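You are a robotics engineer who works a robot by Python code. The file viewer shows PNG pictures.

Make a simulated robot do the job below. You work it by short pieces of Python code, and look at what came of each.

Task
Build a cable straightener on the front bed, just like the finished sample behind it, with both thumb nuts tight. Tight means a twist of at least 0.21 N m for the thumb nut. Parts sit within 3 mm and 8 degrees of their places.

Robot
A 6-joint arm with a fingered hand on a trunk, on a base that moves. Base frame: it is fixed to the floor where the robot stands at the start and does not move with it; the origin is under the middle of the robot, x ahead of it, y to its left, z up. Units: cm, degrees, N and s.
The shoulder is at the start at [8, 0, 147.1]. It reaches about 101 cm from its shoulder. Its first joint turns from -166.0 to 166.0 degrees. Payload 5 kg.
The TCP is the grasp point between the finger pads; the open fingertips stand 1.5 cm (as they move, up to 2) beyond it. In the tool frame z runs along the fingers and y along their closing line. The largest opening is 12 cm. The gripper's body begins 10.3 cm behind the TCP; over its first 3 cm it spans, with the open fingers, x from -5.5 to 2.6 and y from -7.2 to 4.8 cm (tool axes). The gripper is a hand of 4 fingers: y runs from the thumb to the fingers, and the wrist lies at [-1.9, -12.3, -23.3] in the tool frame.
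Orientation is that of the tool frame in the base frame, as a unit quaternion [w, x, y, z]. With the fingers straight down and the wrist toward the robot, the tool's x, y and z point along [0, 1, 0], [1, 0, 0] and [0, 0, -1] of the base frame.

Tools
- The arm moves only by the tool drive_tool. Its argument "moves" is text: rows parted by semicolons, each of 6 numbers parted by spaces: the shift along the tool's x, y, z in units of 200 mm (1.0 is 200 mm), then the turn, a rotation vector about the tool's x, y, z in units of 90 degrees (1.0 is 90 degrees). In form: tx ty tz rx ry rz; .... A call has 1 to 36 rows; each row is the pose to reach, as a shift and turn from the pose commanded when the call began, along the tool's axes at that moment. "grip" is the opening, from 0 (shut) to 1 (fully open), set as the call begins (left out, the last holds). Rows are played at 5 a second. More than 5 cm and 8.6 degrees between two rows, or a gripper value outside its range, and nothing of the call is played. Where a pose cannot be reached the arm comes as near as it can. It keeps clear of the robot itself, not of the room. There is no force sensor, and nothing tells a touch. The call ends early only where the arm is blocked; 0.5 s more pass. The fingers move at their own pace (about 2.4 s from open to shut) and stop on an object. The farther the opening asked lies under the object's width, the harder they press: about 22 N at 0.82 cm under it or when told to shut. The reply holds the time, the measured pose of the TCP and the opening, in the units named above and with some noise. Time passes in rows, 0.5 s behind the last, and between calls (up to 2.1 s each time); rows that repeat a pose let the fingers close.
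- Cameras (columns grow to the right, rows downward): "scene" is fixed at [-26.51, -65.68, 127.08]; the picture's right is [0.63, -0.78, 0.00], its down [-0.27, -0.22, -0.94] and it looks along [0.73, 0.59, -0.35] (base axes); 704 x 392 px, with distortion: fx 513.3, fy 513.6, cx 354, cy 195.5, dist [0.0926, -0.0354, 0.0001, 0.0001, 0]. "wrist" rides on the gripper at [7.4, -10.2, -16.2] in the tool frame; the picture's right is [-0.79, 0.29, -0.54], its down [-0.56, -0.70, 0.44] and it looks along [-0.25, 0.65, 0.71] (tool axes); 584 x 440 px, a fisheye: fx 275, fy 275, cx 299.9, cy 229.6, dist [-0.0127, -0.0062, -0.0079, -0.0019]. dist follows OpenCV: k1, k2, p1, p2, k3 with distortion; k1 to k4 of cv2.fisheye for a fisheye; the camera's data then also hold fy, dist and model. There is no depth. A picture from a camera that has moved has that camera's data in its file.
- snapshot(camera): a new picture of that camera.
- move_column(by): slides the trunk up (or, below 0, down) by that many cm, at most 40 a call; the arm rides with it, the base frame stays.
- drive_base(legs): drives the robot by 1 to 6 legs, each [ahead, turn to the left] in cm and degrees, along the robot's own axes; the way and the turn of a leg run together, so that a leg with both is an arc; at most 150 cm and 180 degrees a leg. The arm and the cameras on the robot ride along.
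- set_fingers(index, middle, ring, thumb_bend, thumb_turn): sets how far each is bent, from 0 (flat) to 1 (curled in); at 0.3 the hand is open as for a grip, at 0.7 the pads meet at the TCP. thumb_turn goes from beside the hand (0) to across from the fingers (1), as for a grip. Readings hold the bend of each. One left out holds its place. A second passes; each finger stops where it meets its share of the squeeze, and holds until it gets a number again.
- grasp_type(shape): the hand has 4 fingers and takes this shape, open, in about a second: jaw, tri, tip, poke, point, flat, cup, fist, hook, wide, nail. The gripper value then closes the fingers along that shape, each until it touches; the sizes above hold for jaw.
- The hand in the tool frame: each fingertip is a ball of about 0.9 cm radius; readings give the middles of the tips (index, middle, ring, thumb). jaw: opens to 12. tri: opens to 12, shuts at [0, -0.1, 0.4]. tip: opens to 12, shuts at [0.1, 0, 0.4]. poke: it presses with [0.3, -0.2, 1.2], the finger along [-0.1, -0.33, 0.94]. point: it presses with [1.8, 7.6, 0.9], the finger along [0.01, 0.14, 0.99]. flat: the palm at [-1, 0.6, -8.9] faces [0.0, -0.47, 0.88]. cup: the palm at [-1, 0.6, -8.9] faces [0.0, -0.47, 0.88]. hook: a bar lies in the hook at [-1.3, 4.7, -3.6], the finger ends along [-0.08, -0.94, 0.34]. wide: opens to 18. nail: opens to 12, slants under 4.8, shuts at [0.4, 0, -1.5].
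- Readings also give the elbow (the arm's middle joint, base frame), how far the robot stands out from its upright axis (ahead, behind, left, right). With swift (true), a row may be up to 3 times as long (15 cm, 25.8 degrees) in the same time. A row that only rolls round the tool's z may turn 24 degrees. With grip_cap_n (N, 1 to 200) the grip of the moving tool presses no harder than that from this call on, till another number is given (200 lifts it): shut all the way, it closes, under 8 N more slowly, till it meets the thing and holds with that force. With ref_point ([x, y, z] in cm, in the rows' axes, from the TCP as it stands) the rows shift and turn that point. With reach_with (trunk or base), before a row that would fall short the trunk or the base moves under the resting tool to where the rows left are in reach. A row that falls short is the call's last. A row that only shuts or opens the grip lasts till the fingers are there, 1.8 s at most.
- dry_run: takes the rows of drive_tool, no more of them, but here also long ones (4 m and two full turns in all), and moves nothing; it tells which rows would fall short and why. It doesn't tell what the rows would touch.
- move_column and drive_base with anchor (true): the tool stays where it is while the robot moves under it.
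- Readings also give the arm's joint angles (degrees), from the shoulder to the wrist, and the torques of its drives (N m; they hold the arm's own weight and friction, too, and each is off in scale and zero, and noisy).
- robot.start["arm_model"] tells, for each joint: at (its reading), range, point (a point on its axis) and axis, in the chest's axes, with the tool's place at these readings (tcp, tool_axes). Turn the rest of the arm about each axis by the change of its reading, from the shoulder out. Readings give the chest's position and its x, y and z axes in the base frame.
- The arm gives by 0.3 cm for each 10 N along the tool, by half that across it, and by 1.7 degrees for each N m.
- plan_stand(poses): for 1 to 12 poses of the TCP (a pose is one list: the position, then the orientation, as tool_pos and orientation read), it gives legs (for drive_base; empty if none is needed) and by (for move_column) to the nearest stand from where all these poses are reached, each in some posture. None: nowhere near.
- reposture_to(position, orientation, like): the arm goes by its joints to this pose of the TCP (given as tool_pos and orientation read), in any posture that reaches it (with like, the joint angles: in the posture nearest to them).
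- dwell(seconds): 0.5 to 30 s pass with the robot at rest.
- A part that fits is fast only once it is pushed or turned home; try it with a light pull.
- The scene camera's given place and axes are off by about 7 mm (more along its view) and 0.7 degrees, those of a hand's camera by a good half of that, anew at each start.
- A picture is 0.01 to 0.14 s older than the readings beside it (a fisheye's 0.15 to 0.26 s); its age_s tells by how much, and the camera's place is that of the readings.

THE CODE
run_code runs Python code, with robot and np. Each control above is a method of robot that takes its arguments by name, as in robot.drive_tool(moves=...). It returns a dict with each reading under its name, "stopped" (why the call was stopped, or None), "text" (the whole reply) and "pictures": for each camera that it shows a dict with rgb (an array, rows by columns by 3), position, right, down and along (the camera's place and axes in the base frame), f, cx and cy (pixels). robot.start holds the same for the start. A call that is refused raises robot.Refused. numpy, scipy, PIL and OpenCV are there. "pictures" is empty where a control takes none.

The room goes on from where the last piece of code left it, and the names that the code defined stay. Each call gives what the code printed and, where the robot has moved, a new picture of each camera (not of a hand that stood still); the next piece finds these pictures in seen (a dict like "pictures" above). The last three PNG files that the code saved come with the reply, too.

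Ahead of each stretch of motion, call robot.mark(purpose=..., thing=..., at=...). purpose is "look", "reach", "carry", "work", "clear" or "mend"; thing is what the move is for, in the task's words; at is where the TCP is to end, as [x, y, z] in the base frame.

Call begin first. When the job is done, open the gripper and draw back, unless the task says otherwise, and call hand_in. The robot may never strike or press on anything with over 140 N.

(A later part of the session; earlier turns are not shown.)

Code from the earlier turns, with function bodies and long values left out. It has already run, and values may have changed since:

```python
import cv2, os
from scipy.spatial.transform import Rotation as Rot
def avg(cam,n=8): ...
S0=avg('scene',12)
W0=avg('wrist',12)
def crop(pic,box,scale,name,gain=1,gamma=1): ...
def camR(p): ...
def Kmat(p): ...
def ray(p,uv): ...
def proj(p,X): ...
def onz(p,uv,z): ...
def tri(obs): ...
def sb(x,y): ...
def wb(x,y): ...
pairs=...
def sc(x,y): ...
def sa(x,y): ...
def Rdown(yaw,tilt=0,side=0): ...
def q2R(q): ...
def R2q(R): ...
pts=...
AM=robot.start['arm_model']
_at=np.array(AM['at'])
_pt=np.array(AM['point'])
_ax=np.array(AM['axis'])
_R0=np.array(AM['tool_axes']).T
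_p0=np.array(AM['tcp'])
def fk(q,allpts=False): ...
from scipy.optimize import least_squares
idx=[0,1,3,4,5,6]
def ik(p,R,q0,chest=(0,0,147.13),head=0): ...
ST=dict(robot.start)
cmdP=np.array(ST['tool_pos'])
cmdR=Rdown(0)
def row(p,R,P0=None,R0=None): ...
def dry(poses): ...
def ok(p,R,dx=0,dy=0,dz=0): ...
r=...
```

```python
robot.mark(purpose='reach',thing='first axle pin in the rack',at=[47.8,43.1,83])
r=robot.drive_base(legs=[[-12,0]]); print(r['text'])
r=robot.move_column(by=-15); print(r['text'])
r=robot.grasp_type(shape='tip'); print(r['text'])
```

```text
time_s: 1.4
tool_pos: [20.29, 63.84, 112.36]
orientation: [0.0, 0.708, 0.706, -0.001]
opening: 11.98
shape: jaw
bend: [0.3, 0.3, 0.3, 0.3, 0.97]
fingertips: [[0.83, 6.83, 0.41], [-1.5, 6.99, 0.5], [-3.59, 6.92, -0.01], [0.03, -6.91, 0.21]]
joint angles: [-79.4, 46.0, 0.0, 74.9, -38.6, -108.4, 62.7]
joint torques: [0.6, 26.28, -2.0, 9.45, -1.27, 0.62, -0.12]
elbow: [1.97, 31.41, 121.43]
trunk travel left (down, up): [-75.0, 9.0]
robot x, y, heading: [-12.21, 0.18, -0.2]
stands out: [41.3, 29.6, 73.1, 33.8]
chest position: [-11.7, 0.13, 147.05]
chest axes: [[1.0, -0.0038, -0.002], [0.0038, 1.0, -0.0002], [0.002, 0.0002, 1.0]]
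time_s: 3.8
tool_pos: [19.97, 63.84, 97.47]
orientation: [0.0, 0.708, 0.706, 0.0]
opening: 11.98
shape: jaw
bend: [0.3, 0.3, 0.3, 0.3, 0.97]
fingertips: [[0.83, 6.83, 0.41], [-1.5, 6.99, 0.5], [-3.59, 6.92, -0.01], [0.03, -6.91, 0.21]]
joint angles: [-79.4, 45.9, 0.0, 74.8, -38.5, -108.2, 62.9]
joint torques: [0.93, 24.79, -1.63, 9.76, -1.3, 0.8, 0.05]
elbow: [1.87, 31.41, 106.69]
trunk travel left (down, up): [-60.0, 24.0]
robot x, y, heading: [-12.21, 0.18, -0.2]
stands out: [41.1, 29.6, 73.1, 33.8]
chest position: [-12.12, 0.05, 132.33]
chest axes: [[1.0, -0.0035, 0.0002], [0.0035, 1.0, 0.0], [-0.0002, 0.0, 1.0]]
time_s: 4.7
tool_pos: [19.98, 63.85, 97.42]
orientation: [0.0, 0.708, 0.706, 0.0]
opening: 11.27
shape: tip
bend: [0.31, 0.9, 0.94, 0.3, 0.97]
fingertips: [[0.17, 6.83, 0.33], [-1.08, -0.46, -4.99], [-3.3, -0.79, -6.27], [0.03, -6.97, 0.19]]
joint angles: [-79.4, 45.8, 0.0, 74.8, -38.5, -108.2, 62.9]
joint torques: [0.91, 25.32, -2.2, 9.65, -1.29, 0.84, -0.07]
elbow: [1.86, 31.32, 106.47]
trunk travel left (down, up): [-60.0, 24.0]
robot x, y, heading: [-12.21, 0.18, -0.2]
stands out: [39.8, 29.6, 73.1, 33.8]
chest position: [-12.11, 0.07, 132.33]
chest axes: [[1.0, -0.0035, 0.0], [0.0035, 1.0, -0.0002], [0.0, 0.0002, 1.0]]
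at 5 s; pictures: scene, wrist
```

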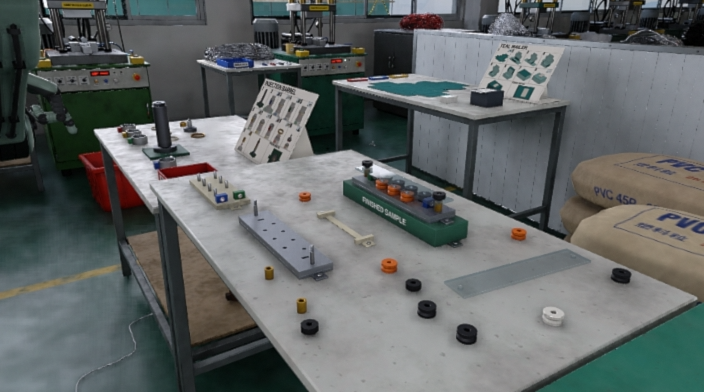

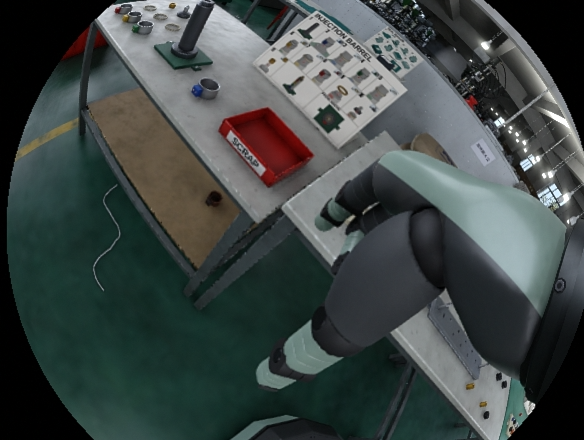

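```python
from scipy.spatial.transform import Slerp
from scipy.interpolate import CubicSpline
LOG=[]
def upd(r):
    global ST
    ST=r; return r
def meas(r=None):
    r=r or ST; return np.array(r['tool_pos']),q2R(r['orientation'])
def resync():
    global cmdP,cmdR
    cmdP,cmdR=meas()
def brief(r=None):
    r=r or ST
    p,R=meas(r)
    print('t',r['time_s'],'stop',r['stopped'],'pos',p,'err',p-cmdP,'rerr',np.degrees(Rot.from_matrix(cmdR.T@R).as_rotvec()),'open',r['opening'],'tips',r['fingertips'][0],r['fingertips'][3],'q',r['joint angles'],'tq',r['joint torques'],'chest',r['chest position'])
    for k in r:
        if 'short' in k: print(k,r[k])
def play(poses,grip=None,cap=None,show=True,**kw):
    global cmdP,cmdR
    a=dict(moves='; '.join(row(p,R) for p,R in poses),**kw)
    if grip is not None: a['grip']=float(grip)
    if cap is not None: a['grip_cap_n']=cap
    r=robot.drive_tool(**a); upd(r)
    cmdP=np.array(poses[-1][0],float); cmdR=poses[-1][1]
    LOG.append((cmdP.copy(),cmdR.copy(),{k:v for k,v in r.items() if k!='pictures'}))
    if show: brief(r)
    if r['stopped']: print('STOPPED:',r['text'])
    return r
def path(ways,v=4.0,w=7.5,blend=3.0,ease=True,vend=None):
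    """ways: list of (p,R); corners rounded; v cm per row, w deg per row"""
    P=[cmdP]+[np.array(p,float) for p,_ in ways]; Rs=[cmdR]+[R for _,R in ways]
    # dense polyline in 'row time'
    ts=[0]
    for i in range(1,len(P)):
        ang=np.degrees(Rot.from_matrix(Rs[i-1].T@Rs[i]).magnitude())
        ts.append(ts[-1]+max(np.linalg.norm(P[i]-P[i-1])/v,ang/w,1e-3))
    ts=np.array(ts); P=np.array(P); sl=Slerp(ts,Rot.from_matrix(np.array(Rs)))
    def at(t):
        p=np.array([np.interp(t,ts,P[:,k]) for k in range(3)])
        for i in range(1,len(P)-1):
            h=min(blend/v,(ts[i]-ts[i-1])*.5,(ts[i+1]-ts[i])*.5)
            if abs(t-ts[i])<h:
                a=np.array([np.interp(ts[i]-h,ts,P[:,k]) for k in range(3)]);b=np.array([np.interp(ts[i]+h,ts,P[:,k]) for k in range(3)])
                s=(t-ts[i]+h)/(2*h); p=(1-s)**2*a+2*s*(1-s)*P[i]+s*s*b
        return p,sl(np.clip(t,0,ts[-1])).as_matrix()
    T=ts[-1]
    n=max(1,int(np.ceil(T)))
    while True:
        k=np.arange(n); wts=np.minimum(1,np.minimum((k+1)/3.,(n-k)/4.)) if ease else np.ones(n)
        st=wts/wts.sum()*T
        if st.max()<=1.0001: break
        n+=1
    return [at(min(t,T)) for t in np.cumsum(st)]
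def go(ways,grip=None,cap=None,v=4.0,w=7.5,blend=3.0,check=True,hold=0,show=True,ease=True):
    ps=path(ways,v,w,blend,ease)+[ (np.array(ways[-1][0],float),ways[-1][1]) ]*hold
    assert len(ps)<=36,len(ps)
    if check:
        d=dry(ps)
        if d.get('would fall short'): print('DRY:',d['text']); raise RuntimeError('short')
    return play(ps,grip,cap,show)
upd(r); resync(); cmdR=Rot.from_euler('z',0.2,degrees=True).as_matrix()@Rdown(0) if False else cmdR
print(cmdP,cmdR)
YAW=-18.5
r=go([((40,48,92),Rdown(-10)),((47.8,43.1,88),Rdown(YAW))],grip=0.25)
```

```text
[19.98 63.85 97.42] [[ 0.  1.  0.]
 [ 1. -0.  0.]
 [ 0.  0. -1.]]
t 9.7 stop None pos [47.72 42.88 87.98] err [-0.08 -0.22 -0.02] rerr [0.25 0.04 0.14] open 3.1 tips [0.17, 2.33, 0.47] [0.09, -2.49, 0.3] q [-48.8, 36.3, 0.0, 76.5, -33.7, -95.5, 58.7] tq [1.4, 23.35, -2.18, 10.57, -1.36, 0.72, -0.08] chest [-12.09, 0.08, 132.33]
at 10 s; pictures: scene, wrist
```

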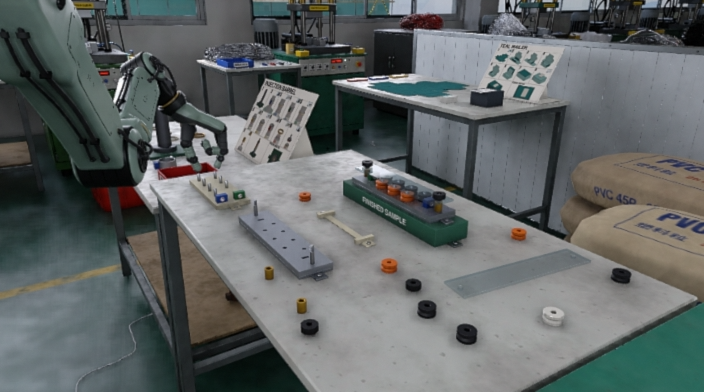

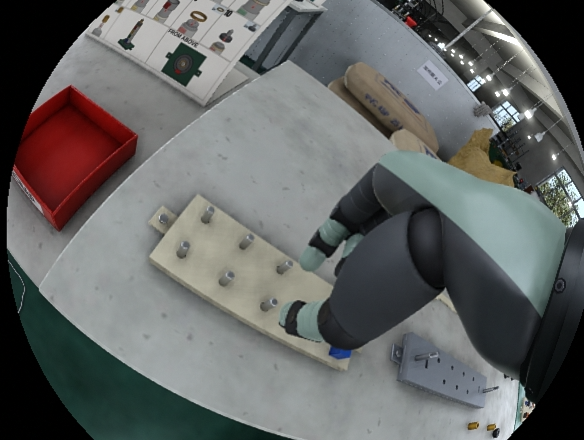

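```python
def avg(cam,n=8):
    ps=[robot.snapshot(camera=cam)['pictures'][cam] for _ in range(n)]
    p=dict(ps[-1])
    p['rgbf']=np.mean([q['rgb'].astype(float) for q in ps],0)
    p['rgb']=np.clip(p['rgbf']+.5,0,255).astype(np.uint8)
    p['poss']=np.array([q['position'] for q in ps])
    for k in('position','right','down','along'):
        p[k]=np.mean([q[k] for q in ps],0)
    p['st']={k:v for k,v in ST.items() if k!='pictures'}
    return p
S1=avg('scene',8); W1=avg('wrist',8)
print(W1['poss'], W1['right'],W1['down'],W1['along'])
print(ST['text'])
crop(W1,(140,180,380,380),5,'a.png')
crop(W1,(380,320,520,440),8,'b.png')
crop(S1,(140,90,290,215),8,'c.png')
```

```text
[[ 40.61  53.26 104.24]
 [ 40.61  53.26 104.24]
 [ 40.61  53.26 104.24]
 [ 40.61  53.26 104.24]
 [ 40.61  53.26 104.24]
 [ 40.61  53.26 104.24]
 [ 40.61  53.26 104.24]
 [ 40.61  53.26 104.24]] [ 0.02 -0.84  0.54] [-0.84 -0.31 -0.44] [ 0.53 -0.45 -0.72]
time_s: 9.7
tool_pos: [47.72, 42.88, 87.98]
orientation: [-0.002, 0.812, 0.583, -0.001]
opening: 3.1
shape: tip
bend: [0.6, 0.93, 0.95, 0.6, 1.0]
fingertips: [[0.17, 2.33, 0.47], [-1.14, -0.4, -5.59], [-3.29, -0.76, -6.5], [0.09, -2.49, 0.3]]
joint angles: [-48.8, 36.3, 0.0, 76.5, -33.7, -95.5, 58.7]
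joint torques: [1.4, 23.35, -2.18, 10.57, -1.36, 0.72, -0.08]
elbow: [13.75, 20.0, 101.85]
joints allow a turn about the tool's z of: [50.0, -150.0]
trunk travel left (down, up): [-60.0, 24.0]
robot x, y, heading: [-12.21, 0.18, -0.2]
stands out: [65.5, 29.6, 55.8, 33.8]
chest position: [-12.09, 0.08, 132.33]
chest axes: [[1.0, -0.0035, -0.0001], [0.0035, 1.0, -0.0003], [0.0001, 0.0003, 1.0]]
at 10 s; pictures: a.png, b.png, c.png
```

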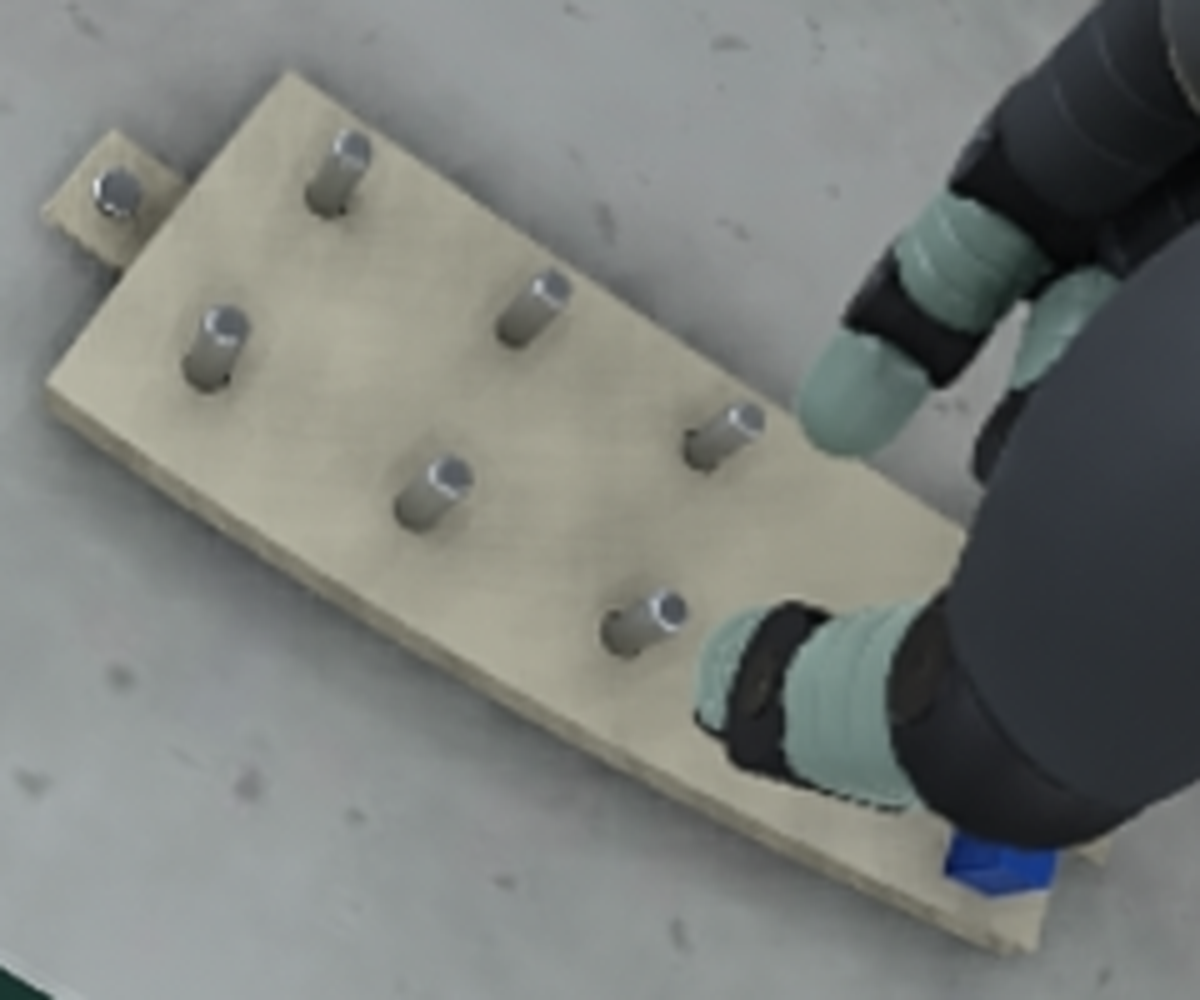

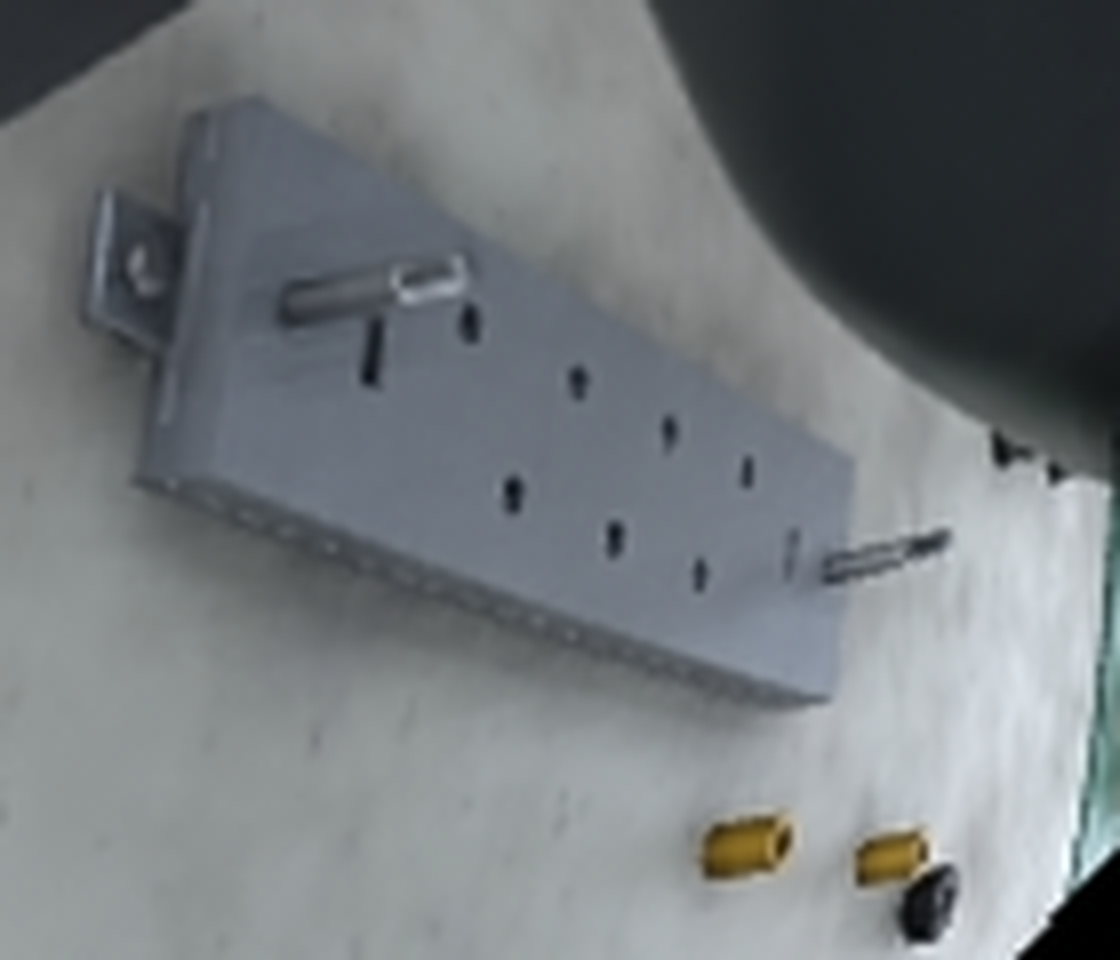

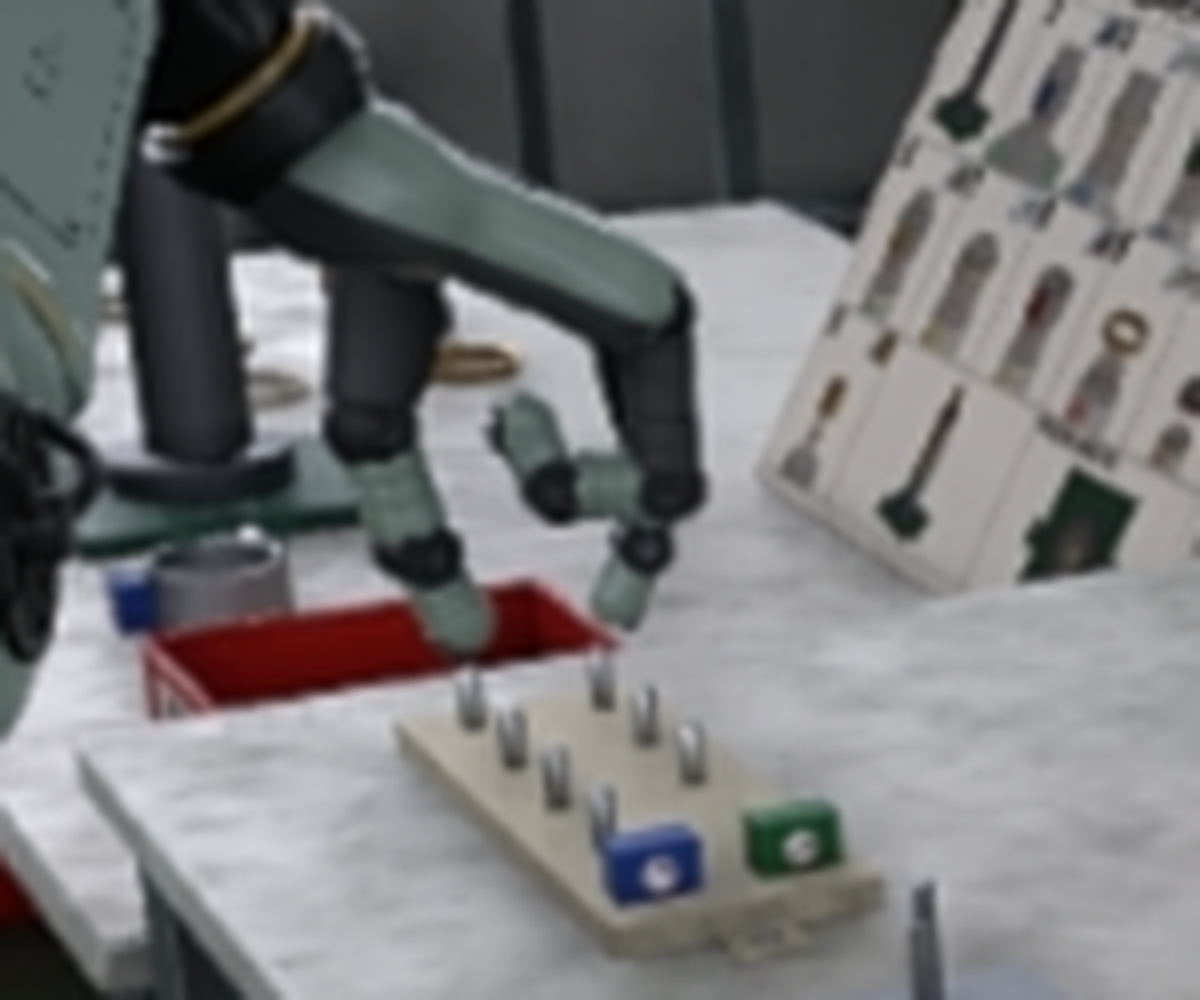

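```python
def blob(p,uv,rad=4,dark=True,it=3,frac=0.25):
    g=p['rgbf'].mean(2) if 'rgbf' in p else p['rgb'].astype(float).mean(2)
    u=np.array(uv,float)
    for _ in range(it):
        x0,y0=int(round(u[0])),int(round(u[1])); n=int(rad+3)
        ys,xs=np.mgrid[y0-n:y0+n+1,x0-n:x0+n+1]; a=g[ys,xs]; d=np.hypot(xs-u[0],ys-u[1])
        bg=np.median(a[(d>rad)&(d<rad+2)])
        w=(bg-a) if dark else (a-bg); w=w*(d<=rad); w=np.clip(w-frac*w.max(),0,None)
        u=np.array([(w*xs).sum(),(w*ys).sum()])/w.sum()
    return u
def cp(box,scale): return lambda x,y:(box[0]+x/scale-.5,box[1]+y/scale-.5)
VIEWS={'S':S0,'W0':W0,'W1':W1}
OBS=[]  # view, name, uv, sigma
w1b=cp((380,320),8); w1a=cp((140,180),5); s1c=cp((140,90),8); s14=cp((180,165),14)
hw1={'h_b1':(470,323),'h_b2':(578,382),'h_b3':(669,431),'h_b4':(747,471),'h_f1':(513,494),'h_f2':(615,538),'h_f3':(700,573),'slotL':(373,353)}
for k,(a,b) in pairs.items():
    if k.startswith('h_') or k.startswith('slot'):
        rad=3.5 if k[0]=='h' else 5
        ua=blob(S0,a,rad); ub=blob(W0,b,rad-.7)
        OBS+= [('S',k,ua,.25),('W0',k,ub,.25)]
        if k in hw1 and k[0]=='h':
            uc=blob(W1,w1b(*hw1[k]),3.2); OBS.append(('W1',k,uc,.25))
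        print(k,ua-a,ub-b)
pt1={'p_f1':(229,324),'p_f2':(452,473),'p_f3':(670,607),'p_b1':(353,148),'p_b2':(552,286),'p_b3':(747,420)}
pb1={'p_f1':(204,371),'p_f2':(415,511),'p_f3':(621,637),'p_b1':(326,198),'p_b2':(516,330),'p_b3':(702,453)}
pbs={'p_f1':(268,218),'p_f2':(341,286),'p_f3':(417,357),'p_b1':(497,183),'p_b2':(573,246),'p_b3':(655,314)}
pts_={'p_f1':(262,122),'p_f2':(335,188),'p_f3':(411,256),'p_b1':(493,92),'p_b2':(568,152),'p_b3':(650,218)}
for k in pt1:
    OBS+=[('W1',k+'t',w1a(*pt1[k]),.3),('W1',k+'b',w1a(*pb1[k]),.4),('S',k+'b',s14(*pbs[k]),.5),('S',k+'t',s14(*pts_[k]),.7)]
OBS+=[('W1','rackA',w1a(47,384),.4),('S','rackA',s14(130,212),.6),('W0','rackA',wb(103,218),.5),('W1','rackB',w1a(290,70),.4),('W0','rackB',wb(214,105),.5),
 ('W1','rscrew',w1a(119,190),.5),('W0','rscrew',wb(131,146),.6)]
OBS+=[('S','sp1',sb(470,566),.5),('W0','sp1',wb(795,957),.5),('W1','sp1',w1b(748,848),.5),('S','sp2',sb(633,728),.5),('W1','sp2',w1b(892,858),.5)]
MOUNT=np.array([7.4,-10.2,-16.2])
def corr(p,par,vp=None):
    """camera with correction par = (dx in cam axes, rotvec deg in cam axes); vp: tool pose error in world"""
    q=dict(p); R=camR(p)
    pos=p['position']+R.T@par[:3]; R2=Rot.from_rotvec(np.radians(par[3:])).as_matrix()@R
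    if vp is not None:
        pos=pos+vp[:3]; R2=R2@Rot.from_rotvec(np.radians(vp[3:])).as_matrix().T
    q['position']=pos; q['right'],q['down'],q['along']=R2; return q
CAL={'S':np.zeros(6),'W':np.zeros(6)}; PT={}; VP={}
def C(p): return corr(p,CAL['W'] if p['model']=='fisheye' else CAL['S'])
TOOLOBS=[] # (scene uv, world xyz known, sigma)
def BA(extra=None,verbose=True,sp=0.03,sr=0.06):
    names=sorted({o[1] for o in OBS if sum(q[1]==o[1] for q in OBS)>1})
    wv=sorted({o[0] for o in OBS if o[0][0]=='W'})
    X0=[PT[n] if n in PT else tri([(C(VIEWS[o[0]]),o[2]) for o in OBS if o[1]==n])[0] for n in names]
    x0=np.r_[CAL['S'],CAL['W'],np.zeros(6*len(wv)),np.ravel(X0)]
    ni={n:i for i,n in enumerate(names)}
    byv={}
    for o in OBS:
        if o[1] in ni: byv.setdefault(o[0],[]).append(o)
    arr={v:(np.array([ni[o[1]] for o in os_]),np.array([o[2] for o in os_],float),np.array([o[3] for o in os_])[:,None]) for v,os_ in byv.items()}
    def f(x,det=False):
        cs,cw=x[:6],x[6:12]; vp=x[12:12+6*len(wv)].reshape(-1,6); X=x[12+6*len(wv):].reshape(-1,3)
        res=[cs/[.5,.5,.9,.5,.5,.5],cw/[.3,.3,.5,.3,.3,.3],(vp/[sp,sp,sp,sr,sr,sr]).ravel()]; D={}
        for v,(ii,uv,sg) in arr.items():
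            c=corr(VIEWS[v],cs) if v[0]=='S' else corr(VIEWS[v],cw,vp[wv.index(v)])
            e=proj(c,X[ii])-uv; D[v]=e; res.append((e/sg).ravel())
        if TOOLOBS:
            c=corr(S0,cs); e=proj(c,np.array([t[1] for t in TOOLOBS]))-np.array([t[0] for t in TOOLOBS]); D['tool']=e
            res.append((e/np.array([t[2] for t in TOOLOBS])[:,None]).ravel())
        if extra: res.append(np.array(extra({n:X[i] for n,i in ni.items()})))
        return D if det else np.concatenate(res)
    s=least_squares(f,x0,loss='soft_l1',f_scale=2)
    x=s.x; CAL['S']=x[:6];CAL['W']=x[6:12]
    cov=np.linalg.inv(s.jac.T@s.jac); sd=np.sqrt(np.diag(cov)); o=12+6*len(wv)
    for i,v in enumerate(wv): VP[v]=x[12+6*i:18+6*i]
    for n,i in ni.items(): PT[n]=x[o+3*i:o+3*i+3]
    print('S',CAL['S'],sd[:6]);print('W',CAL['W'],sd[6:12],'cost',s.cost,len(s.fun)-len(x))
    print({v:round(float(np.sqrt((e**2).mean())),2) for v,e in f(x,True).items()})
    if verbose:
        for n,i in ni.items(): print(n,PT[n],sd[o+3*i:o+3*i+3])
    return f(x,True)
def ex(X):
    r=[]
    hs=[X[k][2] for k in X if k.startswith('h_') or k.startswith('slot')]; r+=list((np.array(hs)-np.mean(hs))/.01)
    hs=[X[k][2] for k in X if k.startswith('p_') and k[-1]=='t']; r+=list((np.array(hs)-np.mean(hs))/.01)
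    hs=[X[k][2] for k in X if (k.startswith('p_') and k[-1]=='b') or k.startswith('rack')]; r+=list((np.array(hs)-np.mean(hs))/.01)
    for k in X:
        if k.startswith('p_') and k[-1]=='t' and k[:-1]+'b' in X: r+=list((X[k]-X[k[:-1]+'b'])[:2]/.04)
    return r
D=BA(ex)
print(D['S'].T)
```

```text
h_b1 [0.19 0.19] [0.07 0.16]
h_b2 [0.1  0.06] [0.11 0.28]
h_b3 [ 0.12 -0.01] [0.16 0.17]
h_b4 [0.14 0.2 ] [ 0.1  -0.15]
h_f1 [0.06 0.13] [0.14 0.04]
h_f2 [-0.12 -0.01] [0.16 0.06]
h_f3 [0.19 0.22] [0.24 0.13]
slotL [-0.8  -0.58] [ 0.2  -0.25]
slotR [0.27 0.06] [-0.02  0.29]
S [-0.88 -0.4   1.02  0.06 -0.17  0.25] [0.56 0.45 0.77 0.24 0.25 0.32]
W [-0.13  0.04 -0.01  0.1   0.03 -0.02] [0.29 0.27 0.4  0.18 0.19 0.19] cost 26.696992242451397 79
{'S': 0.17, 'W0': 0.34, 'W1': 0.18}
h_b1 [42.83 14.   81.94] [0.3  0.33 0.39]
h_b2 [41.3   9.41 81.94] [0.3  0.34 0.39]
h_b3 [39.75  4.83 81.94] [0.3  0.35 0.39]
h_b4 [38.2   0.23 81.94] [0.3  0.36 0.39]
h_f1 [39.22 12.68 81.94] [0.29 0.33 0.38]
h_f2 [37.66  8.08 81.94] [0.29 0.34 0.38]
h_f3 [36.09  3.45 81.94] [0.29 0.35 0.38]
p_b1b [54.7  50.12 81.46] [0.34 0.32 0.42]
p_b1t [54.7  50.13 83.42] [0.34 0.32 0.41]
p_b2b [53.25 45.86 81.46] [0.33 0.32 0.42]
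p_b2t [53.26 45.89 83.42] [0.33 0.32 0.41]
p_b3b [51.78 41.58 81.46] [0.32 0.32 0.42]
p_b3t [51.77 41.62 83.42] [0.32 0.32 0.41]
p_f1b [50.53 51.53 81.46] [0.33 0.32 0.42]
p_f1t [50.56 51.51 83.43] [0.33 0.31 0.41]
p_f2b [49.09 47.26 81.46] [0.32 0.31 0.42]
p_f2t [49.13 47.26 83.43] [0.32 0.31 0.41]
p_f3b [47.66 43.   81.46] [0.31 0.31 0.42]
p_f3t [47.71 43.01 83.43] [0.31 0.31 0.41]
rackA [49.35 54.22 81.46] [0.33 0.32 0.42]
rackB [57.29 51.51 81.46] [0.36 0.33 0.42]
rscrew [54.08 54.04 80.22] [0.43 0.33 0.6 ]
slotL [42.5  17.98 81.94] [0.3  0.33 0.39]
slotR [35.69 -2.52 81.94] [0.3  0.37 0.38]
sp1 [27.97 -0.92 81.37] [0.3  0.38 0.39]
sp2 [ 24.03 -12.98  81.43] [0.33 0.44 0.4 ]
[[-0.06 -0.04  0.05 -0.02 -0.04  0.02 -0.05  0.26 -0.01  0.19  0.03  0.17 -0.    0.18  0.04  0.   -0.42 -0.   -0.34 -0.17 -0.54  0.25 -0.14 -0.19]
 [-0.15  0.01 -0.1  -0.03  0.01 -0.06  0.01  0.09  0.04  0.27  0.2   0.15  0.04  0.04 -0.03  0.08 -0.22  0.16 -0.1   0.16 -0.1  -0.29  0.03  0.14]]
at 10 s; pictures: none, as the robot has not moved
```

```python
from PIL import ImageDraw
def overlay(p,box,scale,name,pts=(),lines=(),circ=(),gamma=1,cal=True,gain=1):
    c=C(p) if cal else p
    im=crop(p,box,scale,name,gamma=gamma,gain=gain); d=ImageDraw.Draw(im)
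    T=lambda X:((proj(c,X)+.5-np.array(box[:2]))*scale)
    for X in pts:
        u=T(X); d.line([u[0]-5,u[1],u[0]+5,u[1]],fill='red'); d.line([u[0],u[1]-5,u[0],u[1]+5],fill='red')
    for L in lines:
        u=T(np.array(L)); d.line([tuple(a) for a in u],fill='yellow')
    for X,rr in circ:
        X=np.array(X); v=X-c['position']; v/=np.linalg.norm(v); a=np.cross(v,[0,0,1.]); a/=np.linalg.norm(a); b=np.cross(v,a)
        t=np.linspace(0,2*np.pi,48)[:,None]; u=T(X+rr*(np.cos(t)*a+np.sin(t)*b)); d.line([tuple(a) for a in u],fill='red')
    im.save(name); return im
def ring(X,r,n=40):
    t=np.linspace(0,2*np.pi,n); return np.array(X)+r*np.c_[np.cos(t),np.sin(t),0*t]
def tips(st=None):
    st=st or ST; p,R=meas(st); return p+np.array(st['fingertips'])@R.T
tp=tips()
overlay(W1,(250,220,350,340),10,'a.png',pts=tp[[0,3]],circ=[(tp[0],.9),(tp[3],.9)],lines=[ring(PT['p_f3t'],.4),ring(PT['p_f3b'],.4),ring(PT['p_b3t'],.4),ring(PT['p_b3b'],.4)])
overlay(S1,(175,130,245,200),14,'b.png',pts=tp,circ=[(t,.9) for t in tp],gamma=.8)
```

```text
at 10 s; pictures: a.png, b.png
```

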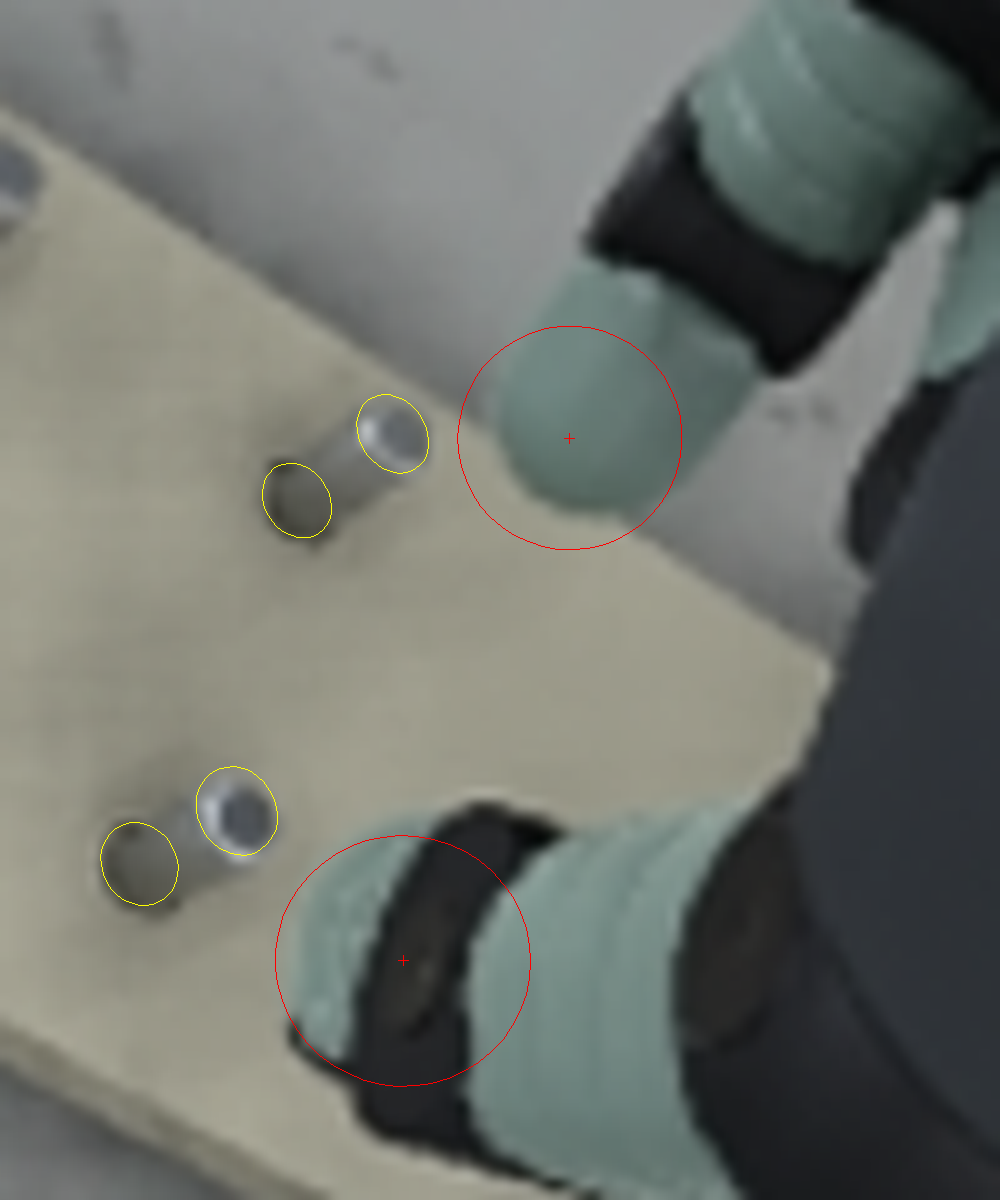

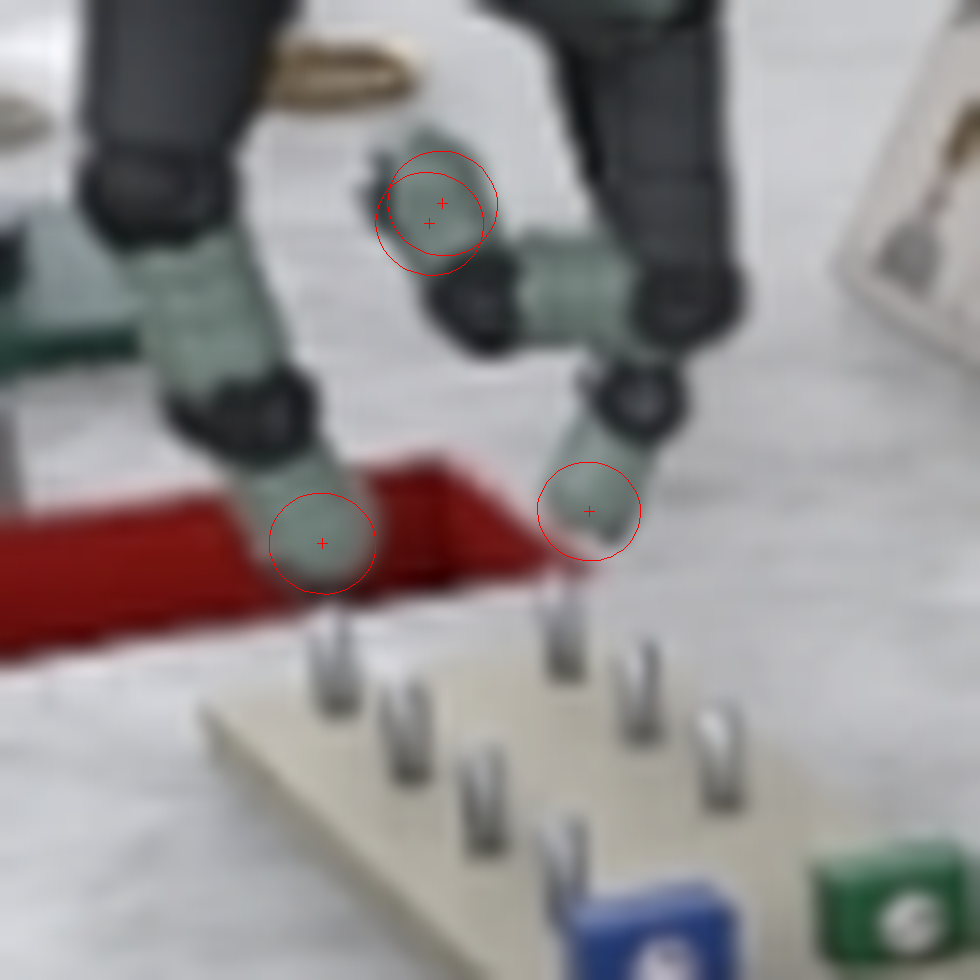

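```python
WTOOL=[]
def BA(extra=None,verbose=True,sp=0.03,sr=0.06):
    names=sorted({o[1] for o in OBS if sum(q[1]==o[1] for q in OBS)>1})
    wv=sorted({o[0] for o in OBS if o[0][0]=='W'})
    X0=[PT[n] if n in PT else tri([(C(VIEWS[o[0]]),o[2]) for o in OBS if o[1]==n])[0] for n in names]
    x0=np.r_[CAL['S'],CAL['W'],np.ravel([VP.get(v,np.zeros(6)) for v in wv]),np.ravel(X0)]
    ni={n:i for i,n in enumerate(names)}
    byv={}
    for o in OBS:
        if o[1] in ni: byv.setdefault(o[0],[]).append(o)
    arr={v:(np.array([ni[o[1]] for o in os_]),np.array([o[2] for o in os_],float),np.array([o[3] for o in os_])[:,None]) for v,os_ in byv.items()}
    def f(x,det=False):
        cs,cw=x[:6],x[6:12]; vp=x[12:12+6*len(wv)].reshape(-1,6); X=x[12+6*len(wv):].reshape(-1,3)
        res=[cs/[.5,.5,.9,.5,.5,.5],cw/[.3,.3,.5,.3,.3,.3],(vp/[sp,sp,sp,sr,sr,sr]).ravel()]; D={}
        for v,(ii,uv,sg) in arr.items():
            c=corr(VIEWS[v],cs) if v[0]=='S' else corr(VIEWS[v],cw,vp[wv.index(v)])
            e=proj(c,X[ii])-uv; D[v]=e; res.append((e/sg).ravel())
        if TOOLOBS:
            c=corr(S0,cs); e=proj(c,np.array([t[1] for t in TOOLOBS]))-np.array([t[0] for t in TOOLOBS]); D['tool']=e
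            res.append((e/np.array([t[2] for t in TOOLOBS])[:,None]).ravel())
        if WTOOL:
            e=np.array([proj(corr(t[0],cw),t[2])-t[1] for t in WTOOL]); D['wtool']=e
            res.append((e/np.array([t[3] for t in WTOOL])[:,None]).ravel())
        if extra: res.append(np.array(extra({n:X[i] for n,i in ni.items()})))
        return D if det else np.concatenate(res)
    s=least_squares(f,x0,loss='soft_l1',f_scale=2,max_nfev=25)
    x=s.x; CAL['S']=x[:6];CAL['W']=x[6:12]
    cov=np.linalg.inv(s.jac.T@s.jac); sd=np.sqrt(np.diag(cov)); o=12+6*len(wv)
    for i,v in enumerate(wv): VP[v]=x[12+6*i:18+6*i]
    for n,i in ni.items(): PT[n]=x[o+3*i:o+3*i+3]
    print('S',CAL['S'],sd[:6]);print('W',CAL['W'],sd[6:12],'cost',s.cost,len(s.fun)-len(x))
    print({v:round(float(np.sqrt((e**2).mean())),2) for v,e in f(x,True).items()})
    if verbose:
        for n,i in ni.items(): print(n,PT[n],sd[o+3*i:o+3*i+3])
    return f(x,True)
a_=cp((250,220),10); b_=cp((175,130),14)
WTOOL+=[(W1,np.array(a_(595,412)),tp[0],.8),(W1,np.array(a_(420,940)),tp[3],1.2)]
TOOLOBS+=[(b_(592,497),tp[0],.6),(b_(318,528),tp[3],.6)]
D=BA(ex); print(D['tool'],D['wtool'])
p,R=meas(); print(R.T@(W1['position']-p), camR(W1)@R)
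```

```text
S [-0.87 -0.28  1.07  0.16 -0.15  0.18] [0.54 0.4  0.76 0.21 0.23 0.3 ]
W [-0.28  0.25  0.16  0.1   0.06  0.  ] [0.08 0.08 0.17 0.15 0.17 0.18] cost 27.76637395695779 87
{'S': 0.17, 'W0': 0.34, 'W1': 0.18, 'tool': 0.23, 'wtool': 0.34}
h_b1 [42.77 14.01 81.65] [0.13 0.17 0.12]
h_b2 [41.24  9.42 81.65] [0.14 0.19 0.12]
h_b3 [39.69  4.84 81.65] [0.16 0.21 0.12]
h_b4 [38.15  0.25 81.65] [0.17 0.24 0.12]
h_f1 [39.16 12.69 81.65] [0.14 0.18 0.12]
h_f2 [37.61  8.1  81.65] [0.15 0.2  0.12]
h_f3 [36.04  3.47 81.65] [0.16 0.22 0.12]
p_b1b [54.62 50.11 81.16] [0.1  0.11 0.11]
p_b1t [54.61 50.12 83.12] [0.1  0.1  0.11]
p_b2b [53.16 45.85 81.16] [0.09 0.09 0.11]
p_b2t [53.17 45.88 83.12] [0.09 0.09 0.11]
p_b3b [51.7  41.57 81.16] [0.09 0.09 0.11]
p_b3t [51.69 41.61 83.12] [0.09 0.09 0.11]
p_f1b [50.44 51.52 81.16] [0.09 0.11 0.11]
p_f1t [50.47 51.5  83.12] [0.09 0.1  0.11]
p_f2b [49.   47.25 81.16] [0.08 0.09 0.11]
p_f2t [49.05 47.25 83.12] [0.08 0.09 0.11]
p_f3b [47.57 42.99 81.16] [0.08 0.09 0.11]
p_f3t [47.63 43.   83.12] [0.08 0.08 0.11]
rackA [49.26 54.21 81.16] [0.09 0.12 0.11]
rackB [57.2  51.51 81.16] [0.12 0.12 0.11]
rscrew [53.98 54.03 79.93] [0.28 0.13 0.46]
slotL [42.43 17.99 81.65] [0.13 0.17 0.12]
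slotR [35.64 -2.49 81.65] [0.18 0.25 0.12]
sp1 [27.92 -0.89 81.09] [0.19 0.28 0.15]
sp2 [ 23.99 -12.94  81.15] [0.25 0.36 0.18]
[[-0.11 -0.15]
 [ 0.42 -0.05]] [[-0.43  0.26]
 [ 0.44  0.05]]
[  7.57 -10.13 -16.21] [[-0.79  0.29 -0.54]
 [-0.56 -0.7   0.44]
 [-0.25  0.65  0.71]]
at 10 s; pictures: none, as the robot has not moved
```

```python
PINCH=np.array([0.13,-0.08,0.42])
def tcp_for(X,R,off=PINCH): return np.array(X,float)-R@off
def sync(rot=True):
    global cmdP,cmdR
    p,R=meas(); cmdP=p
    if rot: cmdR=R
sync()
Rg=Rdown(YAW)
tgt=tcp_for((47.61,43.0,82.55),Rg); print(tgt)
r=go([(tgt,Rg)],grip=0.16,v=1.5)
W2=avg('wrist',6); S2=avg('scene',6)
p,R=meas(); print(R.T@(W2['position']-p))
tp=tips()
overlay(W2,(250,220,350,340),9,'a.png',pts=tp[[0,3]],circ=[(tp[0],.85),(tp[3],.9)],lines=[ring(PT['p_f3t'],.36),ring(PT['p_f3b'],.36),ring(PT['p_b3t'],.36),ring(PT['p_b3b'],.36)])
overlay(S2,(180,150,250,220),14,'b.png',pts=tp,circ=[(t,.9) for t in tp],gamma=.8)
```

```text
[47.64 42.85 82.97]
t 11.1 stop None pos [47.8  43.12 82.85] err [ 0.16  0.27 -0.12] rerr [-0.25 -0.04 -0.11] open 1.85 tips [0.13, 1.83, 0.55] [0.0, -2.0, 0.41] q [-49.0, 34.6, 0.0, 70.7, -33.9, -89.2, 62.7] tq [1.32, 22.78, -1.88, 11.28, -1.41, 0.75, 0.04] chest [-12.07, 0.07, 132.33]
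[  7.63 -10.04 -16.3 ]
at 11 s; pictures: scene, wrist, a.png, b.png
```

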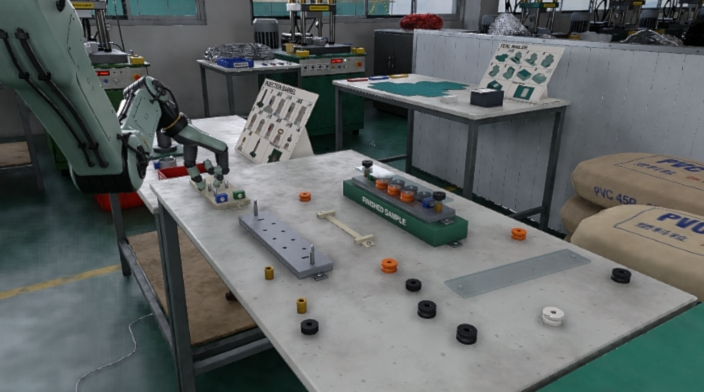

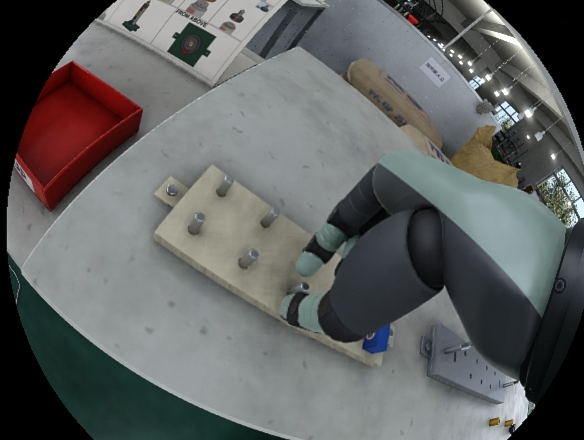

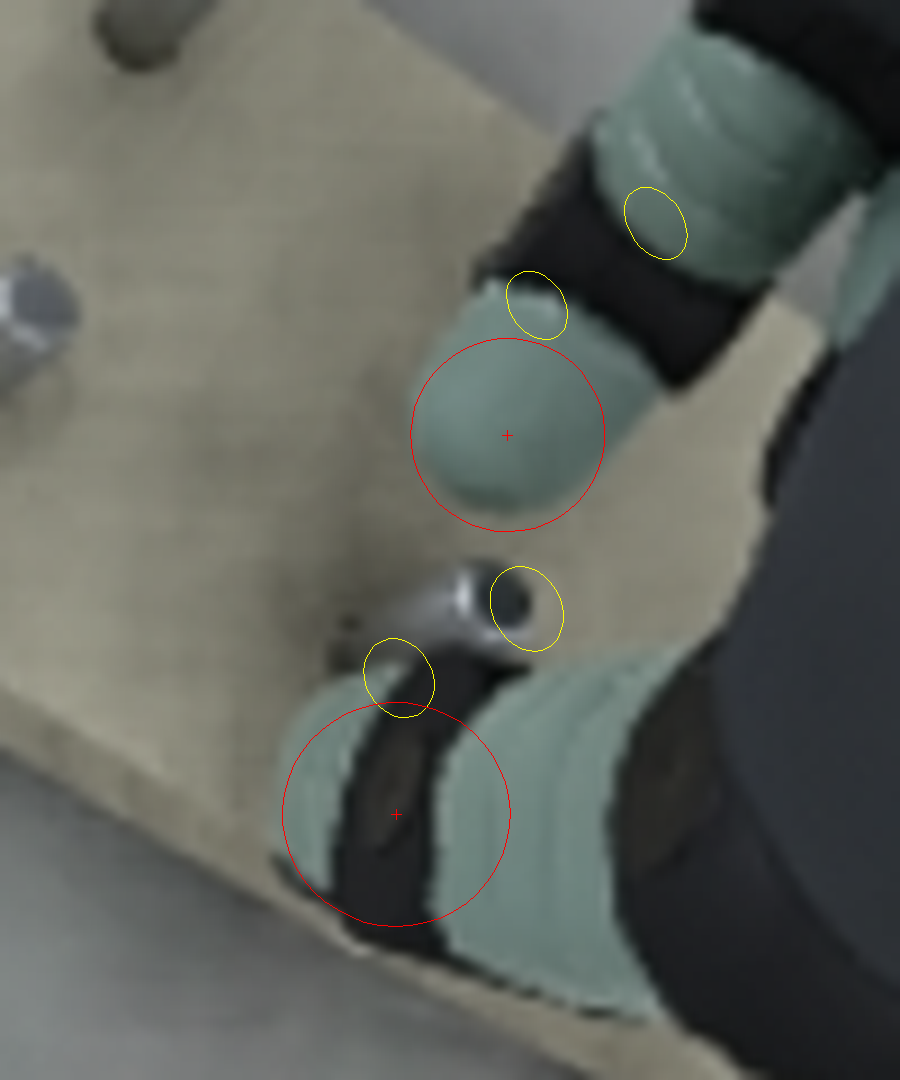

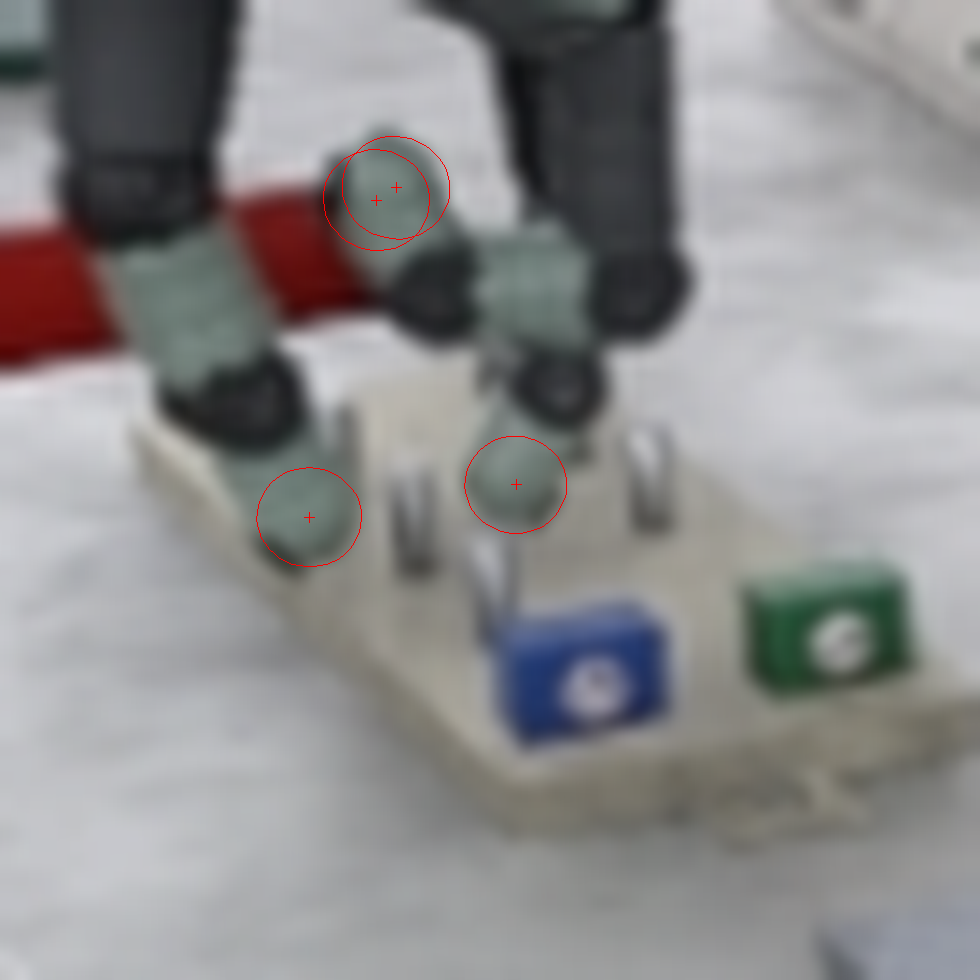

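```python
def rd(): 
    r=robot.dwell(seconds=0.5); return upd(r)
W2b=avg('wrist',3)
print(W2['position'],W2b['position'],W2['age_s'],W2b['age_s'],np.abs(W2['rgbf']-W2b['rgbf']).mean())
for i in range(2):
    r=rd(); w=robot.snapshot(camera='wrist')['pictures']['wrist']; p,R=meas()
    print(r['time_s'],p,r['orientation'],w['position'],w['along'].tolist(),R.T@(w['position']-p),r['joint angles'],r['chest position'],r['fingertips'])
W2c=avg('wrist',6)
def shift(a,b,box):
    A=a['rgbf'].mean(2)[box[1]:box[3],box[0]:box[2]].astype(np.float32);B=b['rgbf'].mean(2)[box[1]:box[3],box[0]:box[2]].astype(np.float32)
    M=np.eye(2,3,dtype=np.float32); cc,M=cv2.findTransformECC(A,B,M,cv2.MOTION_TRANSLATION,(3,100,1e-6),None,1); return M[:,2]
print(shift(W2,W2b,(150,160,280,280)),shift(W2,W2c,(150,160,280,280)))
```

```text
[40.61 53.56 99.1 ] [40.61 53.56 99.1 ] 0.192 0.192 3.542370840251833
11.6 [47.79 43.13 82.9 ] [0.002, 0.811, 0.585, 0.001] [40.59 53.54 99.15] [0.5421, -0.4478, -0.7111] [  7.59 -10.04 -16.3 ] [-49.0, 34.6, 0.0, 70.8, -33.9, -89.2, 62.7] [-12.09, 0.07, 132.33] [[0.13, 1.83, 0.55], [-1.09, -0.49, -5.65], [-3.29, -0.76, -6.5], [0.0, -2.0, 0.41]]
12.1 [47.79 43.12 82.9 ] [0.002, 0.811, 0.585, 0.001] [40.59 53.54 99.15] [0.542, -0.4478, -0.7111] [  7.6  -10.05 -16.3 ] [-49.0, 34.6, 0.0, 70.8, -33.9, -89.2, 62.7] [-12.09, 0.07, 132.33] [[0.13, 1.83, 0.55], [-1.09, -0.49, -5.65], [-3.29, -0.76, -6.5], [0.0, -2.0, 0.41]]
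[-0.  0.] [ 0.87 -1.35]
at 12 s; pictures: scene, wrist
```

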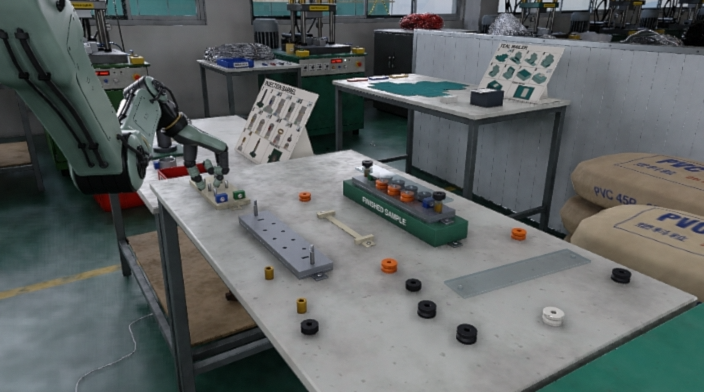

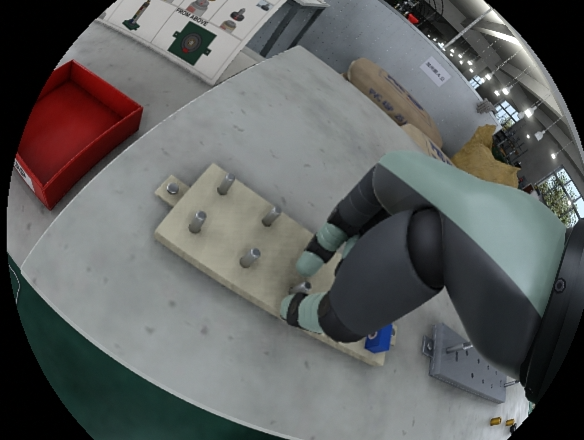

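```python
np.set_printoptions(precision=3,suppress=True,linewidth=170)
W0['st']={k:v for k,v in robot.start.items() if k!='pictures'}
Mn=np.array([[-0.79,0.29,-0.54],[-0.56,-0.70,0.44],[-0.25,0.65,0.71]]);U,_,Vt=np.linalg.svd(Mn);Mn=U@Vt
def chk(w):
    st=w['st']; p,R=meas(st)
    Rc=np.array(st['chest axes']).T; a,b=fk(st['joint angles']); pf=Rc@a+st['chest position']; Rf=Rc@b
    print('mount',R.T@(w['position']-p),'rot',np.degrees(Rot.from_matrix(Mn.T@camR(w)@R).as_rotvec()),'| fk-p',pf-p,np.degrees(Rot.from_matrix(R.T@Rf).as_rotvec()),'| mount fk',Rf.T@(w['position']-pf),np.degrees(Rot.from_matrix(Mn.T@camR(w)@Rf).as_rotvec()))
for w in (W0,W1,W2,W2c): chk(w)
crop(W2c,(140,150,380,350),5,'a.png');crop(W2c,(400,310,530,440),8,'b.png')
```

```text
mount [  7.37  -9.99 -16.17] rot [ 0.068  0.038 -0.033] | fk-p [ 0.041 -0.051  0.07 ] [-0.017 -0.037  0.034] | mount fk [  7.405 -10.03  -16.107] [0.051 0.001 0.001]
mount [  7.574 -10.127 -16.21 ] rot [ 0.003  0.109 -0.032] | fk-p [0.109 0.138 0.103] [-0.067  0.013  0.006] | mount fk [  7.411 -10.168 -16.117] [-0.064  0.121 -0.026]
mount [  7.627 -10.045 -16.3  ] rot [ 0.03   0.146 -0.111] | fk-p [0.044 0.006 0.139] [ 0.092 -0.097  0.007] | mount fk [  7.578 -10.112 -16.158] [ 0.122  0.049 -0.104]
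mount [  7.604 -10.048 -16.3  ] rot [ 0.054  0.089 -0.109] | fk-p [0.059 0.03  0.166] [ 0.047 -0.003  0.008] | mount fk [  7.555 -10.11  -16.127] [ 0.101  0.086 -0.101]
at 12 s; pictures: a.png, b.png
```

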